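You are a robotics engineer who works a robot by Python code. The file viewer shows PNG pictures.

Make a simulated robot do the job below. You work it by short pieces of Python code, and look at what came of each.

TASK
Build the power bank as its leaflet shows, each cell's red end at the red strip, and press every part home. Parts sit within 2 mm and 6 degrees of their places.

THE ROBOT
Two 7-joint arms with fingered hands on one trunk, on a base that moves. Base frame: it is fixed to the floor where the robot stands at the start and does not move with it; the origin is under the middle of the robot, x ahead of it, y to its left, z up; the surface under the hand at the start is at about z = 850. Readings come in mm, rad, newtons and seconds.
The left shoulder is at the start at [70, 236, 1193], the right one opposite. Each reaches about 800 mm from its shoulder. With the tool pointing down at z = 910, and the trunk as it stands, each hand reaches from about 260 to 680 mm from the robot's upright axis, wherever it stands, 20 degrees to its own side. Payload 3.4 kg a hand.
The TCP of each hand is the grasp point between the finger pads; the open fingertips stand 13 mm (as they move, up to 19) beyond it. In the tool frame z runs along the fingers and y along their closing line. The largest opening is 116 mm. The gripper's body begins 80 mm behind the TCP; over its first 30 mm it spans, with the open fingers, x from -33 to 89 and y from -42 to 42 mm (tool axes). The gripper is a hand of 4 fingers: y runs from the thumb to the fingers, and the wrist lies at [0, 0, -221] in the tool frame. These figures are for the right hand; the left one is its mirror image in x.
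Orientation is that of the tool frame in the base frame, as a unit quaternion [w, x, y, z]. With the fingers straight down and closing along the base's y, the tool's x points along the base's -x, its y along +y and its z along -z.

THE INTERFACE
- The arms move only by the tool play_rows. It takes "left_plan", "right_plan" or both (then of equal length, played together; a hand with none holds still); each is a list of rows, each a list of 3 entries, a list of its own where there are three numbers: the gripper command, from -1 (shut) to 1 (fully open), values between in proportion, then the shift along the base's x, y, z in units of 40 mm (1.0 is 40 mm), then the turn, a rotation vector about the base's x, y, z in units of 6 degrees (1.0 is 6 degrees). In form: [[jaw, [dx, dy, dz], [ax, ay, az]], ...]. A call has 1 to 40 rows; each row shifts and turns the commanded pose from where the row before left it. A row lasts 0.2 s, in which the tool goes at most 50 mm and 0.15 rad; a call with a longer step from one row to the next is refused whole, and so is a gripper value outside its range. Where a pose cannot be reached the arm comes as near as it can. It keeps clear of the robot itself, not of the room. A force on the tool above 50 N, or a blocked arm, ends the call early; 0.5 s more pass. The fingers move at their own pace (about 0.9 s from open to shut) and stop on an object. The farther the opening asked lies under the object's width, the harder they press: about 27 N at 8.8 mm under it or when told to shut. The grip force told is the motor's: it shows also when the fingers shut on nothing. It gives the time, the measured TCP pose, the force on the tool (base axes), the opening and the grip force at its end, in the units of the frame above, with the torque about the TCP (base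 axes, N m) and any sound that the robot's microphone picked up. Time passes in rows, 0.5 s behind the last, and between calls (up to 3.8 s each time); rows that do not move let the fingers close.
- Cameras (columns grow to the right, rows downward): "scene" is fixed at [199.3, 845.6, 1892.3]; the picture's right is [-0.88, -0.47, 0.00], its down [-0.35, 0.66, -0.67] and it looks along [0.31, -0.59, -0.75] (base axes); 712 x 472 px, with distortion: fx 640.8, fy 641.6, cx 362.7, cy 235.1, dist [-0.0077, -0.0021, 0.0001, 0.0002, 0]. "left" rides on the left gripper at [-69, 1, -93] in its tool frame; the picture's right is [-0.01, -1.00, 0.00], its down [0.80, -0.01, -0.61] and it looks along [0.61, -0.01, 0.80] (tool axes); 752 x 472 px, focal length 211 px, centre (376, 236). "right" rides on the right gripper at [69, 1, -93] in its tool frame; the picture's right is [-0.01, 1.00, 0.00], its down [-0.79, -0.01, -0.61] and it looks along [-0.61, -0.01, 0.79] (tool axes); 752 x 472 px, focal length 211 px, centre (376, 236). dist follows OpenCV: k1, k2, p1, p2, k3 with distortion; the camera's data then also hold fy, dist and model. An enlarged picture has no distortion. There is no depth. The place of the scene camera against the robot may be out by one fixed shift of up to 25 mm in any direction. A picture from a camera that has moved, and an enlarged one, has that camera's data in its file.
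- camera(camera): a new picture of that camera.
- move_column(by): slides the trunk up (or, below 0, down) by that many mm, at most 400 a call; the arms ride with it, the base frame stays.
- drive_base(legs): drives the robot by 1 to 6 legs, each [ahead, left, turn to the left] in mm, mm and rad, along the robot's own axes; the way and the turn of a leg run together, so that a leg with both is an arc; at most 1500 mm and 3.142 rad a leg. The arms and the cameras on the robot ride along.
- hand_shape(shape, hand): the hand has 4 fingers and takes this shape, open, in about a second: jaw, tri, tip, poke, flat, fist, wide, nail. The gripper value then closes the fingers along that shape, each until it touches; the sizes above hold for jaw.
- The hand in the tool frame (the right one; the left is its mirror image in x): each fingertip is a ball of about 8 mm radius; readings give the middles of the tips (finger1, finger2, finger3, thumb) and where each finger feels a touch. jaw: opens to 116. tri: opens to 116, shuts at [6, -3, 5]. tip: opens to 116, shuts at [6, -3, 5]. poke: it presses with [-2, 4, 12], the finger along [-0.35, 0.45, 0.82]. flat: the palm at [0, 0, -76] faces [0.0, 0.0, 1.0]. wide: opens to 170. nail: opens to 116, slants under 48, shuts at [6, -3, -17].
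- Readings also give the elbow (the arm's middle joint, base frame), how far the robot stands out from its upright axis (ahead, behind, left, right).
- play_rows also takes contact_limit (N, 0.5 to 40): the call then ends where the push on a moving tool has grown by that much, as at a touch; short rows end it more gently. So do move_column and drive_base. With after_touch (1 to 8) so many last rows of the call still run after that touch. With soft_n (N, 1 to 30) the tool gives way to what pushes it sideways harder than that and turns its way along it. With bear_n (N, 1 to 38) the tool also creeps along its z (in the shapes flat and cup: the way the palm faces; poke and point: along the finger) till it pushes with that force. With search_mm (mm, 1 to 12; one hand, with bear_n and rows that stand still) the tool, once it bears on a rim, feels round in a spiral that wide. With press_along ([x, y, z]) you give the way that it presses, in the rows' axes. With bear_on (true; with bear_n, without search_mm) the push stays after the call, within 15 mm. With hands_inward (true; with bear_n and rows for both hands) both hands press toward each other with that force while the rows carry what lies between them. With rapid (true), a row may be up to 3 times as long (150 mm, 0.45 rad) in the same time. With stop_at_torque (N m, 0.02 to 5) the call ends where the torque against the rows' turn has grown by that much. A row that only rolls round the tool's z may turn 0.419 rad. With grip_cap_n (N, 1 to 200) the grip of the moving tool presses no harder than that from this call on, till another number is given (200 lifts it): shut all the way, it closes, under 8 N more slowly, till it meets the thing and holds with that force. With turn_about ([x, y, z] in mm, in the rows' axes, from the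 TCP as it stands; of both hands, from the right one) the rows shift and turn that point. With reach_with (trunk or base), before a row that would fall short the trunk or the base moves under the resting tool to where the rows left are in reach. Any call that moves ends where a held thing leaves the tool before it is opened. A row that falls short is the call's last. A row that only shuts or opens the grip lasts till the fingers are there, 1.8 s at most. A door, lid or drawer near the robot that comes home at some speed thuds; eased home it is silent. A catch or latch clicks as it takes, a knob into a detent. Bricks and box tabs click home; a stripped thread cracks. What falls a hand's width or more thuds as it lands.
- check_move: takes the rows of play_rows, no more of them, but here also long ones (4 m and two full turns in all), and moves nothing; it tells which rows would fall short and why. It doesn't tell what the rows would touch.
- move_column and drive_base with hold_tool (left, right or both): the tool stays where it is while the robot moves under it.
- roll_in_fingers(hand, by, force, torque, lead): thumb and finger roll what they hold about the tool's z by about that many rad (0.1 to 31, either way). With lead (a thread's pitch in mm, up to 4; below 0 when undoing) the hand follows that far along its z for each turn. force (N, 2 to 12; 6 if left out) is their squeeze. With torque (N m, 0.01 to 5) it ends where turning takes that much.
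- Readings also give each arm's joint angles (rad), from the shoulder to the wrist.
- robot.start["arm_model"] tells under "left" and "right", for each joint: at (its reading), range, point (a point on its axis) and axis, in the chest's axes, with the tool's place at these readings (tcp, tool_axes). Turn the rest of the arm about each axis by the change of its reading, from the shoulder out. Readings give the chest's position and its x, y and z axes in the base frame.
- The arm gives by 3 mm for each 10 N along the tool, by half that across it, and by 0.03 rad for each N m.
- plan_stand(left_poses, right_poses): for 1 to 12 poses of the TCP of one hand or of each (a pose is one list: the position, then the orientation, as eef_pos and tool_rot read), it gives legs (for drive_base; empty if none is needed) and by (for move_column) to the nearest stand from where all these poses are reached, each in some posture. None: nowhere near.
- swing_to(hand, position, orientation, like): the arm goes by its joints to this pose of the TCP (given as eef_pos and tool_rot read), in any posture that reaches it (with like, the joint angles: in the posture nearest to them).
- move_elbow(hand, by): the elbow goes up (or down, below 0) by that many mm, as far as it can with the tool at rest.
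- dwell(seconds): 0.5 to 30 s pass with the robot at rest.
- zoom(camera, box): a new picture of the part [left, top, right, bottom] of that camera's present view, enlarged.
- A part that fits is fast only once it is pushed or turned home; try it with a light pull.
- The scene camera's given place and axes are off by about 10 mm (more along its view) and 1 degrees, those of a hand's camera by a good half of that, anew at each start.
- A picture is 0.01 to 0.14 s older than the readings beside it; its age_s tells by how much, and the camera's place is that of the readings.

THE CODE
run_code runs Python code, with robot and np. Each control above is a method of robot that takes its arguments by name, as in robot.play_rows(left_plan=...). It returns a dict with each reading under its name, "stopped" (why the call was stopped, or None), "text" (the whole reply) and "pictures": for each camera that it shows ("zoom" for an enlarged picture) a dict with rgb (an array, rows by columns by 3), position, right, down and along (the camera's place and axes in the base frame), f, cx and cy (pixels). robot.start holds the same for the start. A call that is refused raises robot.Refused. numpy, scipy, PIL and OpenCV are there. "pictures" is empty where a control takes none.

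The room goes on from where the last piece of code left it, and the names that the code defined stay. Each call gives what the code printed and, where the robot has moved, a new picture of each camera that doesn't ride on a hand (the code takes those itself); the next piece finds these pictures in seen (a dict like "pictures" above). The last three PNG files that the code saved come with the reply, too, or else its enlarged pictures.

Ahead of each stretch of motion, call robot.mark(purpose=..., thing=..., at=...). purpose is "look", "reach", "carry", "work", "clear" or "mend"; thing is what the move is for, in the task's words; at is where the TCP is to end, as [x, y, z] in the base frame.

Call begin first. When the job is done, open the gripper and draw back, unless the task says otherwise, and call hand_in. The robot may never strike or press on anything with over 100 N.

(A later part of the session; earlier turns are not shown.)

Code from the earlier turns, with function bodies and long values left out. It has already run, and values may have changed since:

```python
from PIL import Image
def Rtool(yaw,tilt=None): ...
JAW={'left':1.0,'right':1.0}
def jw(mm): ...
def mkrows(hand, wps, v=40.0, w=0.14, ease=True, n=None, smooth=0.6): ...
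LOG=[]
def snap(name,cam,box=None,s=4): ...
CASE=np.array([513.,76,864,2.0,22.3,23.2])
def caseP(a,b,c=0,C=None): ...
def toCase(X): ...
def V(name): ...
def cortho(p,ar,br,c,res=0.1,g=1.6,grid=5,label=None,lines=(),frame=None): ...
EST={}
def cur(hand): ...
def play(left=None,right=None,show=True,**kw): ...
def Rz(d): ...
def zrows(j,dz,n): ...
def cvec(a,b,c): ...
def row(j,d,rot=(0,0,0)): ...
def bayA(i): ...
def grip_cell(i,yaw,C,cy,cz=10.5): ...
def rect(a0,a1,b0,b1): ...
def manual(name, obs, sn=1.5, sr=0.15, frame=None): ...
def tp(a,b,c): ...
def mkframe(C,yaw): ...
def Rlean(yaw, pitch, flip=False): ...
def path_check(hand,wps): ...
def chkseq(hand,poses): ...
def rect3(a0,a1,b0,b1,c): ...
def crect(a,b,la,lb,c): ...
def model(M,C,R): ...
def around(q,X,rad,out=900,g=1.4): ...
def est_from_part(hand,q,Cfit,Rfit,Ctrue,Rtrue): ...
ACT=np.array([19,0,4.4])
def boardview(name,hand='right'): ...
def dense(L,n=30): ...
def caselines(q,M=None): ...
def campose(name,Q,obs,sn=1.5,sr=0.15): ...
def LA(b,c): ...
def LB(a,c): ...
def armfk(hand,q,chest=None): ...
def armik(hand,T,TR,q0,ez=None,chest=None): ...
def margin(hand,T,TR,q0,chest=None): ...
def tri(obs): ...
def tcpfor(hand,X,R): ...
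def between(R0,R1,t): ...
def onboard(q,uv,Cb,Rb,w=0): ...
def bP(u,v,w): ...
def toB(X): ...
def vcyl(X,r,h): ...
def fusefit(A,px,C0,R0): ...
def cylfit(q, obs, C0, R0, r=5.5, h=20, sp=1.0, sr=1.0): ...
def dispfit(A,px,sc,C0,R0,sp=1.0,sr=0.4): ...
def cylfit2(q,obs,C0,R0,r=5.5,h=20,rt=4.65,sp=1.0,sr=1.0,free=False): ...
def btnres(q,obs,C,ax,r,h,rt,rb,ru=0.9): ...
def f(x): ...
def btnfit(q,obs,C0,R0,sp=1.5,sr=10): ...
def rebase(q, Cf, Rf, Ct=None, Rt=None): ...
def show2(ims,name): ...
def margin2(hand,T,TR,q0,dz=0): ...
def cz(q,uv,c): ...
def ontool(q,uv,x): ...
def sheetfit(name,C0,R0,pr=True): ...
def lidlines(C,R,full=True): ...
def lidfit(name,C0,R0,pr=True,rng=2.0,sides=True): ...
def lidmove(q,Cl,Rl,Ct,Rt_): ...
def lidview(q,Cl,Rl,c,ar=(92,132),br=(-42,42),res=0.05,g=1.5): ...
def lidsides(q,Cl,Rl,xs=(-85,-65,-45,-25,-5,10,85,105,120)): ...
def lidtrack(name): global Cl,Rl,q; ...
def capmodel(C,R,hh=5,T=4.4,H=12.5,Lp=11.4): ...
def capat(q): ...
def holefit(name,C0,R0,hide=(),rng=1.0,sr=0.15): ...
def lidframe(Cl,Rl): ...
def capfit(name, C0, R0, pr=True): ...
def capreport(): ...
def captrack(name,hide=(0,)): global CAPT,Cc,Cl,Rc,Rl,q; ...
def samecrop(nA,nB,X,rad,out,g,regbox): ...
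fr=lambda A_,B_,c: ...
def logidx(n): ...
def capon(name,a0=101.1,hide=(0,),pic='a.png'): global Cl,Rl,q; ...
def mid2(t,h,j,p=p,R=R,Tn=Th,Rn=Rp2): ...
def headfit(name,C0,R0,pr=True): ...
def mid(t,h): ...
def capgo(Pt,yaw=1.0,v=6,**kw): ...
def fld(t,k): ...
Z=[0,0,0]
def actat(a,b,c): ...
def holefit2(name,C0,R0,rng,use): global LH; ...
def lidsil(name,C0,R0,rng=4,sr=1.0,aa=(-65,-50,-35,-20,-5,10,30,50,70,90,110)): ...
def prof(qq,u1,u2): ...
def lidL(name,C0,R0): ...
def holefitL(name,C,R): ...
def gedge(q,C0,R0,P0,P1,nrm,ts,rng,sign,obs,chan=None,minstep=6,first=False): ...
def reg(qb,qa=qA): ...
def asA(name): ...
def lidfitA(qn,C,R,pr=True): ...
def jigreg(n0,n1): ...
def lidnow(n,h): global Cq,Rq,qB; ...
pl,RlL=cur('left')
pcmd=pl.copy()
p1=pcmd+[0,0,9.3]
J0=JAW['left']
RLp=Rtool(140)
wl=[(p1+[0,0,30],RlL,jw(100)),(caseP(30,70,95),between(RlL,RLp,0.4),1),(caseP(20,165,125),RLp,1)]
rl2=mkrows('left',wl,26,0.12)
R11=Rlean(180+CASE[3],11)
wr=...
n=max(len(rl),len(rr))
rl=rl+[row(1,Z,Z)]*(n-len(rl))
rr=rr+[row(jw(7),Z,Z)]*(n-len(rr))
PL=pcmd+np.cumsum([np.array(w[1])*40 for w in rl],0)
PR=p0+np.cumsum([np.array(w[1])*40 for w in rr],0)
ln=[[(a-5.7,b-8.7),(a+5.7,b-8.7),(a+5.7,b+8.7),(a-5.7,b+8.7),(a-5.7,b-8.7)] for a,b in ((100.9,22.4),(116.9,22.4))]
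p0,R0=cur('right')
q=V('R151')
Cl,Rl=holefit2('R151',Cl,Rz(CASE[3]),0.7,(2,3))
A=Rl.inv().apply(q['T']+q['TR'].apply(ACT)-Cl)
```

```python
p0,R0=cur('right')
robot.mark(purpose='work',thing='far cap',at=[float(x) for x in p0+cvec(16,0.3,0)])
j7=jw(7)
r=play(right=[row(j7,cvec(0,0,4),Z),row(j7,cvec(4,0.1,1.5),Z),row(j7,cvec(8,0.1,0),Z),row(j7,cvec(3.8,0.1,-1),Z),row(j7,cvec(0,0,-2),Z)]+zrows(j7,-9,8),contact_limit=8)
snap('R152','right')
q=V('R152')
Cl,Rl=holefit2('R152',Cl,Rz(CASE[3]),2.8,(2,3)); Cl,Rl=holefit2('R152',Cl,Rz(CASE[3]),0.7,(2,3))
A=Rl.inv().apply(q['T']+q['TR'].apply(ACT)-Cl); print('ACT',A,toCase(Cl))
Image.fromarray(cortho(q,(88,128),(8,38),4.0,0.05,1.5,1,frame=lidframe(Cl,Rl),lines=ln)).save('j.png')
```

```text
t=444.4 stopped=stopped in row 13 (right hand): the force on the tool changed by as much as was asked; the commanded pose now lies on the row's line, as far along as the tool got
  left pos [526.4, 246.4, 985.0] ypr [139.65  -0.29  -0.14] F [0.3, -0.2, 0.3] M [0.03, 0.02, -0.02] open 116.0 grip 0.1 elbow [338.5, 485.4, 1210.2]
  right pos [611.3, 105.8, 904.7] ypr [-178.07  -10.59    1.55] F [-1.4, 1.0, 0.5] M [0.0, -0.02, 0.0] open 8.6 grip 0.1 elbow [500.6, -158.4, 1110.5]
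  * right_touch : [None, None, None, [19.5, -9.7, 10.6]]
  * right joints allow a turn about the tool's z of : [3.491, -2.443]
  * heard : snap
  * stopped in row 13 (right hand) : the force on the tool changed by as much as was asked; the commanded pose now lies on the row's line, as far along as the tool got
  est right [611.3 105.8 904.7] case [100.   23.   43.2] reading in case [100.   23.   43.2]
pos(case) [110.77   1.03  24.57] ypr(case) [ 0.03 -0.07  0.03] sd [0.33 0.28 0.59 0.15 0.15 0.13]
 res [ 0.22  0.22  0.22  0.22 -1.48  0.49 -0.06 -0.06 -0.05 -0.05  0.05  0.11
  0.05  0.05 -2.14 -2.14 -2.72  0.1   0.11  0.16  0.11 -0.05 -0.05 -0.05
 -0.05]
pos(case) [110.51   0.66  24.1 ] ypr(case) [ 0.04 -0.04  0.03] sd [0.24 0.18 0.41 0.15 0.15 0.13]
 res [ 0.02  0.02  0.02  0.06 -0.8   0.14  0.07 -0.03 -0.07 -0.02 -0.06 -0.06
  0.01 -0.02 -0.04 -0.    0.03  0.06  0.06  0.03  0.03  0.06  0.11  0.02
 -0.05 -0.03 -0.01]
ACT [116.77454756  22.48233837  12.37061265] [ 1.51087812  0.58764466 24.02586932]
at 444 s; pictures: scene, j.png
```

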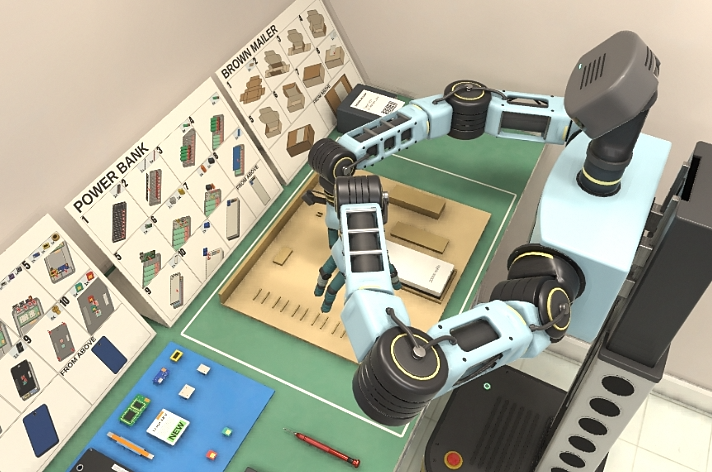

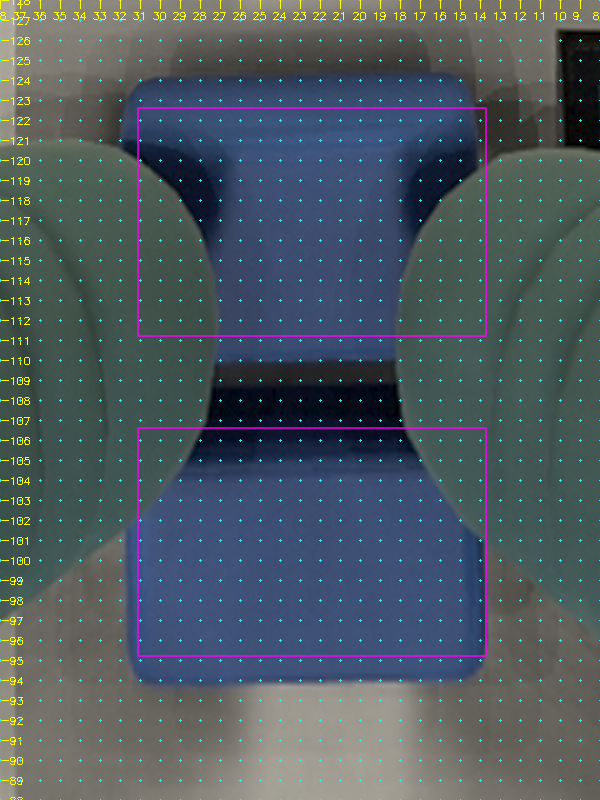

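```python
p0,R0=cur('right')
Rf=Rlean(180+CASE[3],5)
robot.mark(purpose='clear',thing='power bank',at=[float(x) for x in caseP(100,-110,160)])
wr=[(p0+[0,0,22],R0,jw(7)),(caseP(100,0,105),R0,jw(50)),(caseP(100,-110,160),Rf,1)]
rr=mkrows('right',wr,24,0.08)
t=robot.check_move(right_plan=rr)['text']; print(t)
if t.startswith('every row'):
    r=play(right=rr)
    snap('R153','right'); snap('L153','left'); snap('S42','scene',box=[250,140,520,390],s=4)
    show2([around(V('R153'),caseP(50,0,20),120,1000,g=1.2)['rgb'],V('S42')['rgb']],'j.png')
    print([(i,fld(t,'time'),fld(t,'heard')) for i,(a,kw,t) in enumerate(LOG) if t and fld(t,'heard')])
```

```text
every row is in reach
right fingertips at the last pose, as now bent (base frame): [[633.0, -39.0, 1015.0], [595.0, -40.0, 1018.0], [594.0, -16.0, 1018.0], [632.0, -15.0, 1016.0]]
t=446.9 stopped=None
  left pos [526.3, 246.1, 985.2] ypr [ 1.3965e+02 -2.5000e-01 -3.0000e-02] F [-0.2, -0.9, -0.2] M [0.0, -0.02, 0.0] open 116.0 grip 0.1 elbow [337.7, 485.6, 1208.5]
  right pos [612.8, -27.4, 1021.5] ypr [-1.7782e+02 -5.1600e+00  2.0000e-02] F [-0.5, 0.3, -0.1] M [-0.01, 0.0, -0.03] open 116.1 grip 0.1 elbow [492.2, -290.8, 1176.5]
  * right joints allow a turn about the tool's z of : [3.84, -2.618]
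  est right [ 615.8  -27.1 1021.5] case [ 100. -110.  160.] reading in case [  97.  -110.2  160. ]
[(6, '12.8', 'snap'), (8, '14.9', 'pop'), (10, '17.5', 'snap'), (22, '36.5', 'snap'), (30, '52.8', 'snap'), (36, '67.1', 'snap'), (42, '81.0', 'snap'), (51, '98.0', 'snap'), (59, '118.3', 'snap'), (66, '131.4', 'snap'), (72, '147.4', 'snap'), (78, '162.9', 'snap'), (89, '188.6', 'snap'), (101, '211.5', 'snap'), (108, '224.7', 'snap'), (119, '244.7', 'snap'), (126, '257.9', 'snap'), (142, '283.4', 'pop, pop'), (150, '299.3', 'snap, snap'), (165, '327.2', 'snap'), (190, '367.6', 'snap'), (201, '387.9', 'snap'), (210, '404.7', 'pop, pop, pop'), (223, '434.3', 'snap'), (225, '441.3', 'snap'), (226, '444.4', 'snap')]
at 447 s; pictures: scene
```

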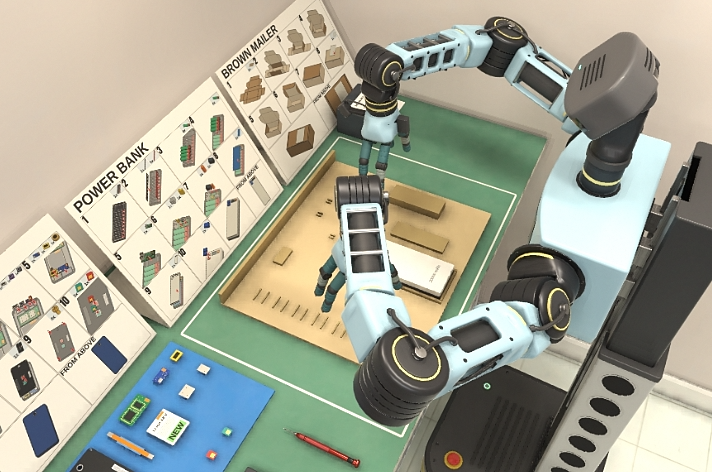

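View /workdir/runs/start0/j.png

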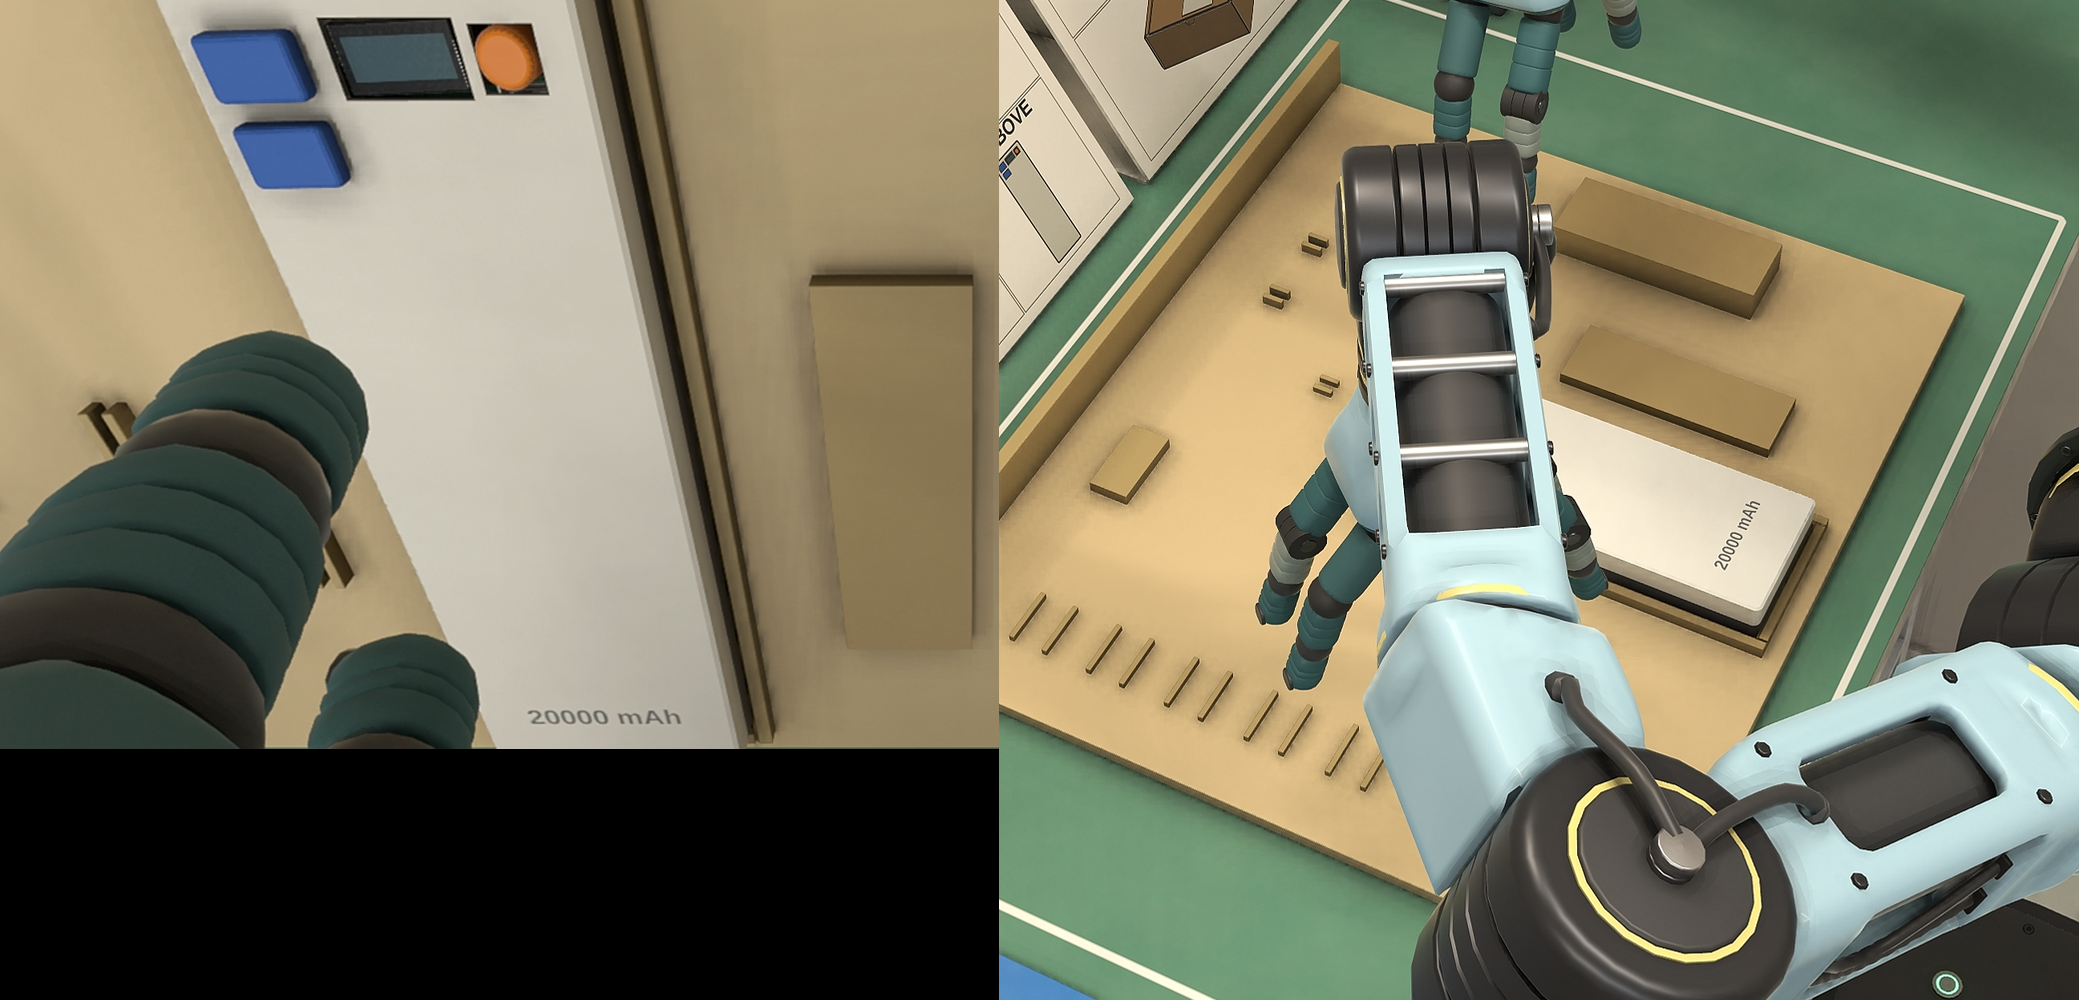

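```python
Image.fromarray(V('L153')['rgb']).resize((1500,941)).save('k.png')
a=robot.start['pictures']['scene']['rgb']; b=robot.camera(camera='scene')['pictures']['scene']['rgb']
Image.fromarray(np.hstack([a,b])).save('m.png')
```

```text
at 447 s; pictures: k.png, m.png
```

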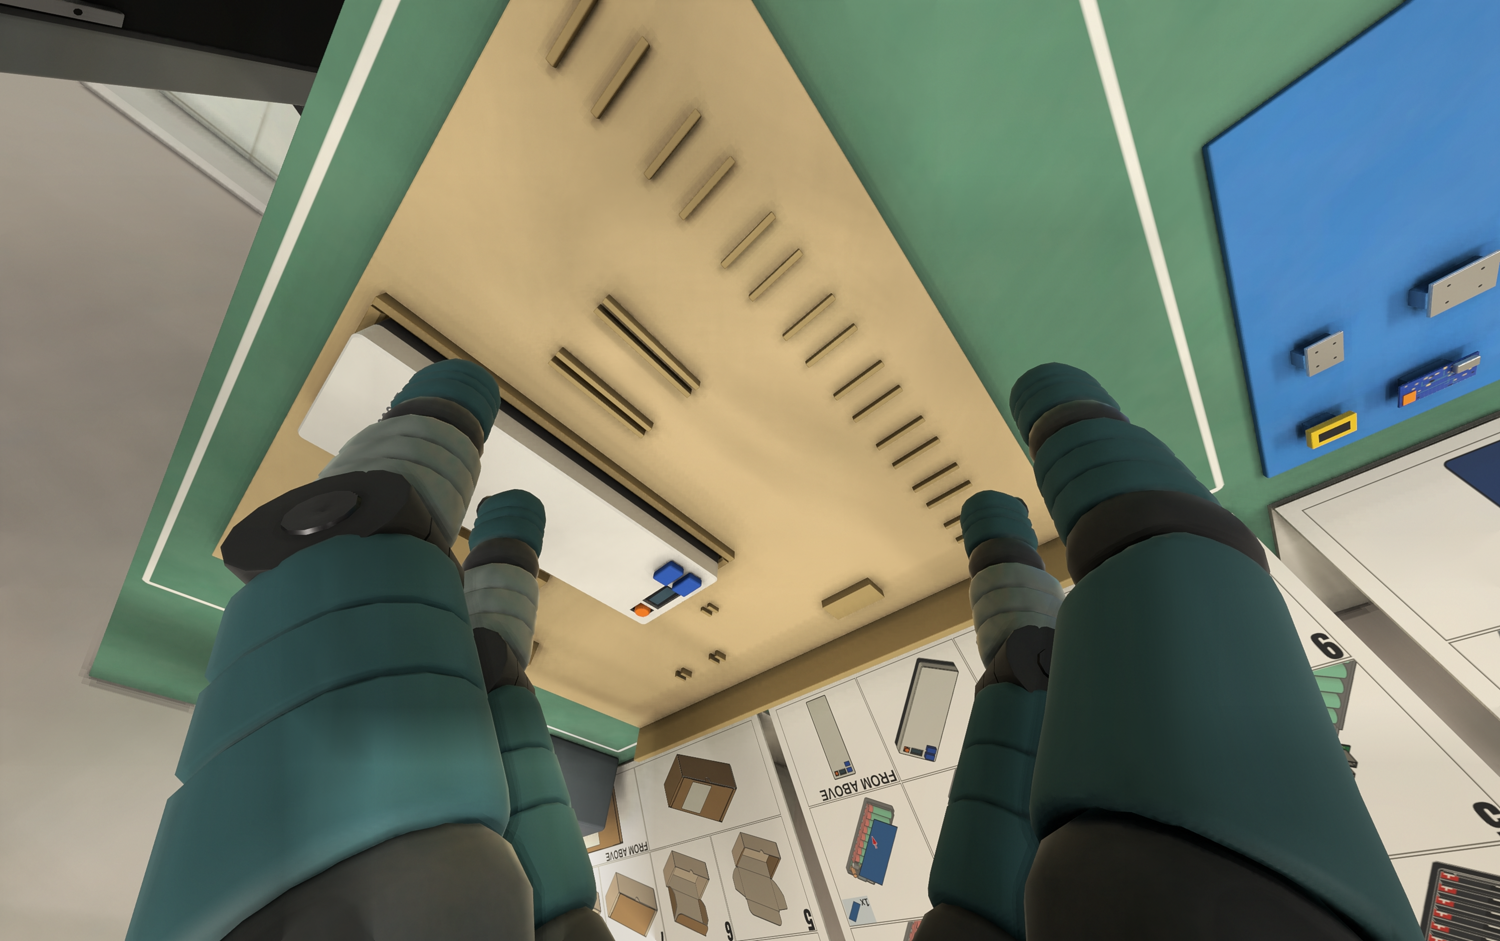

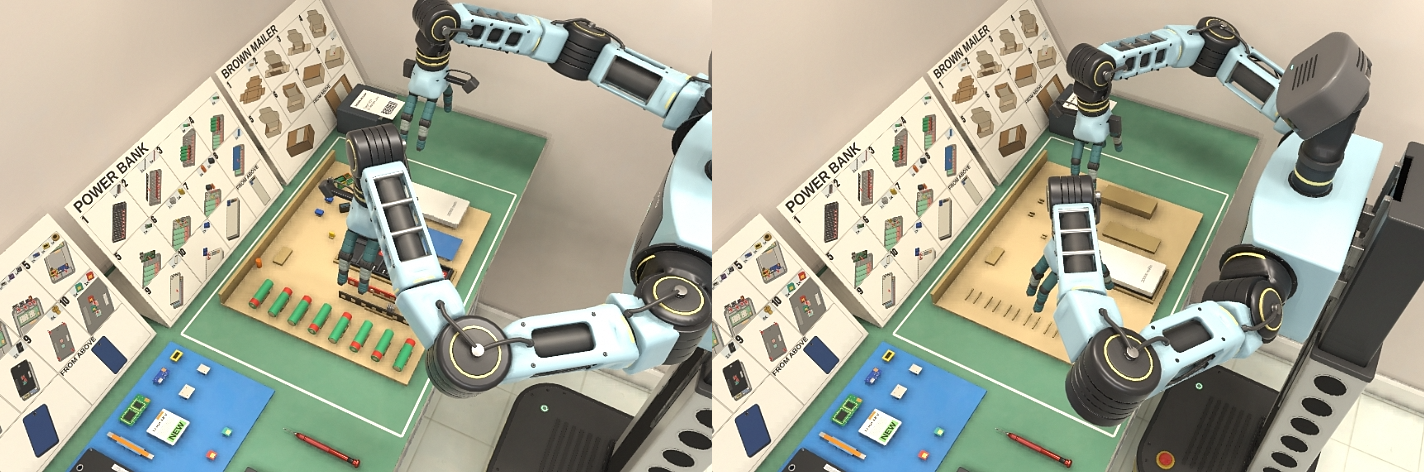

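Request:
hand_in()

```text
Handed in.
```

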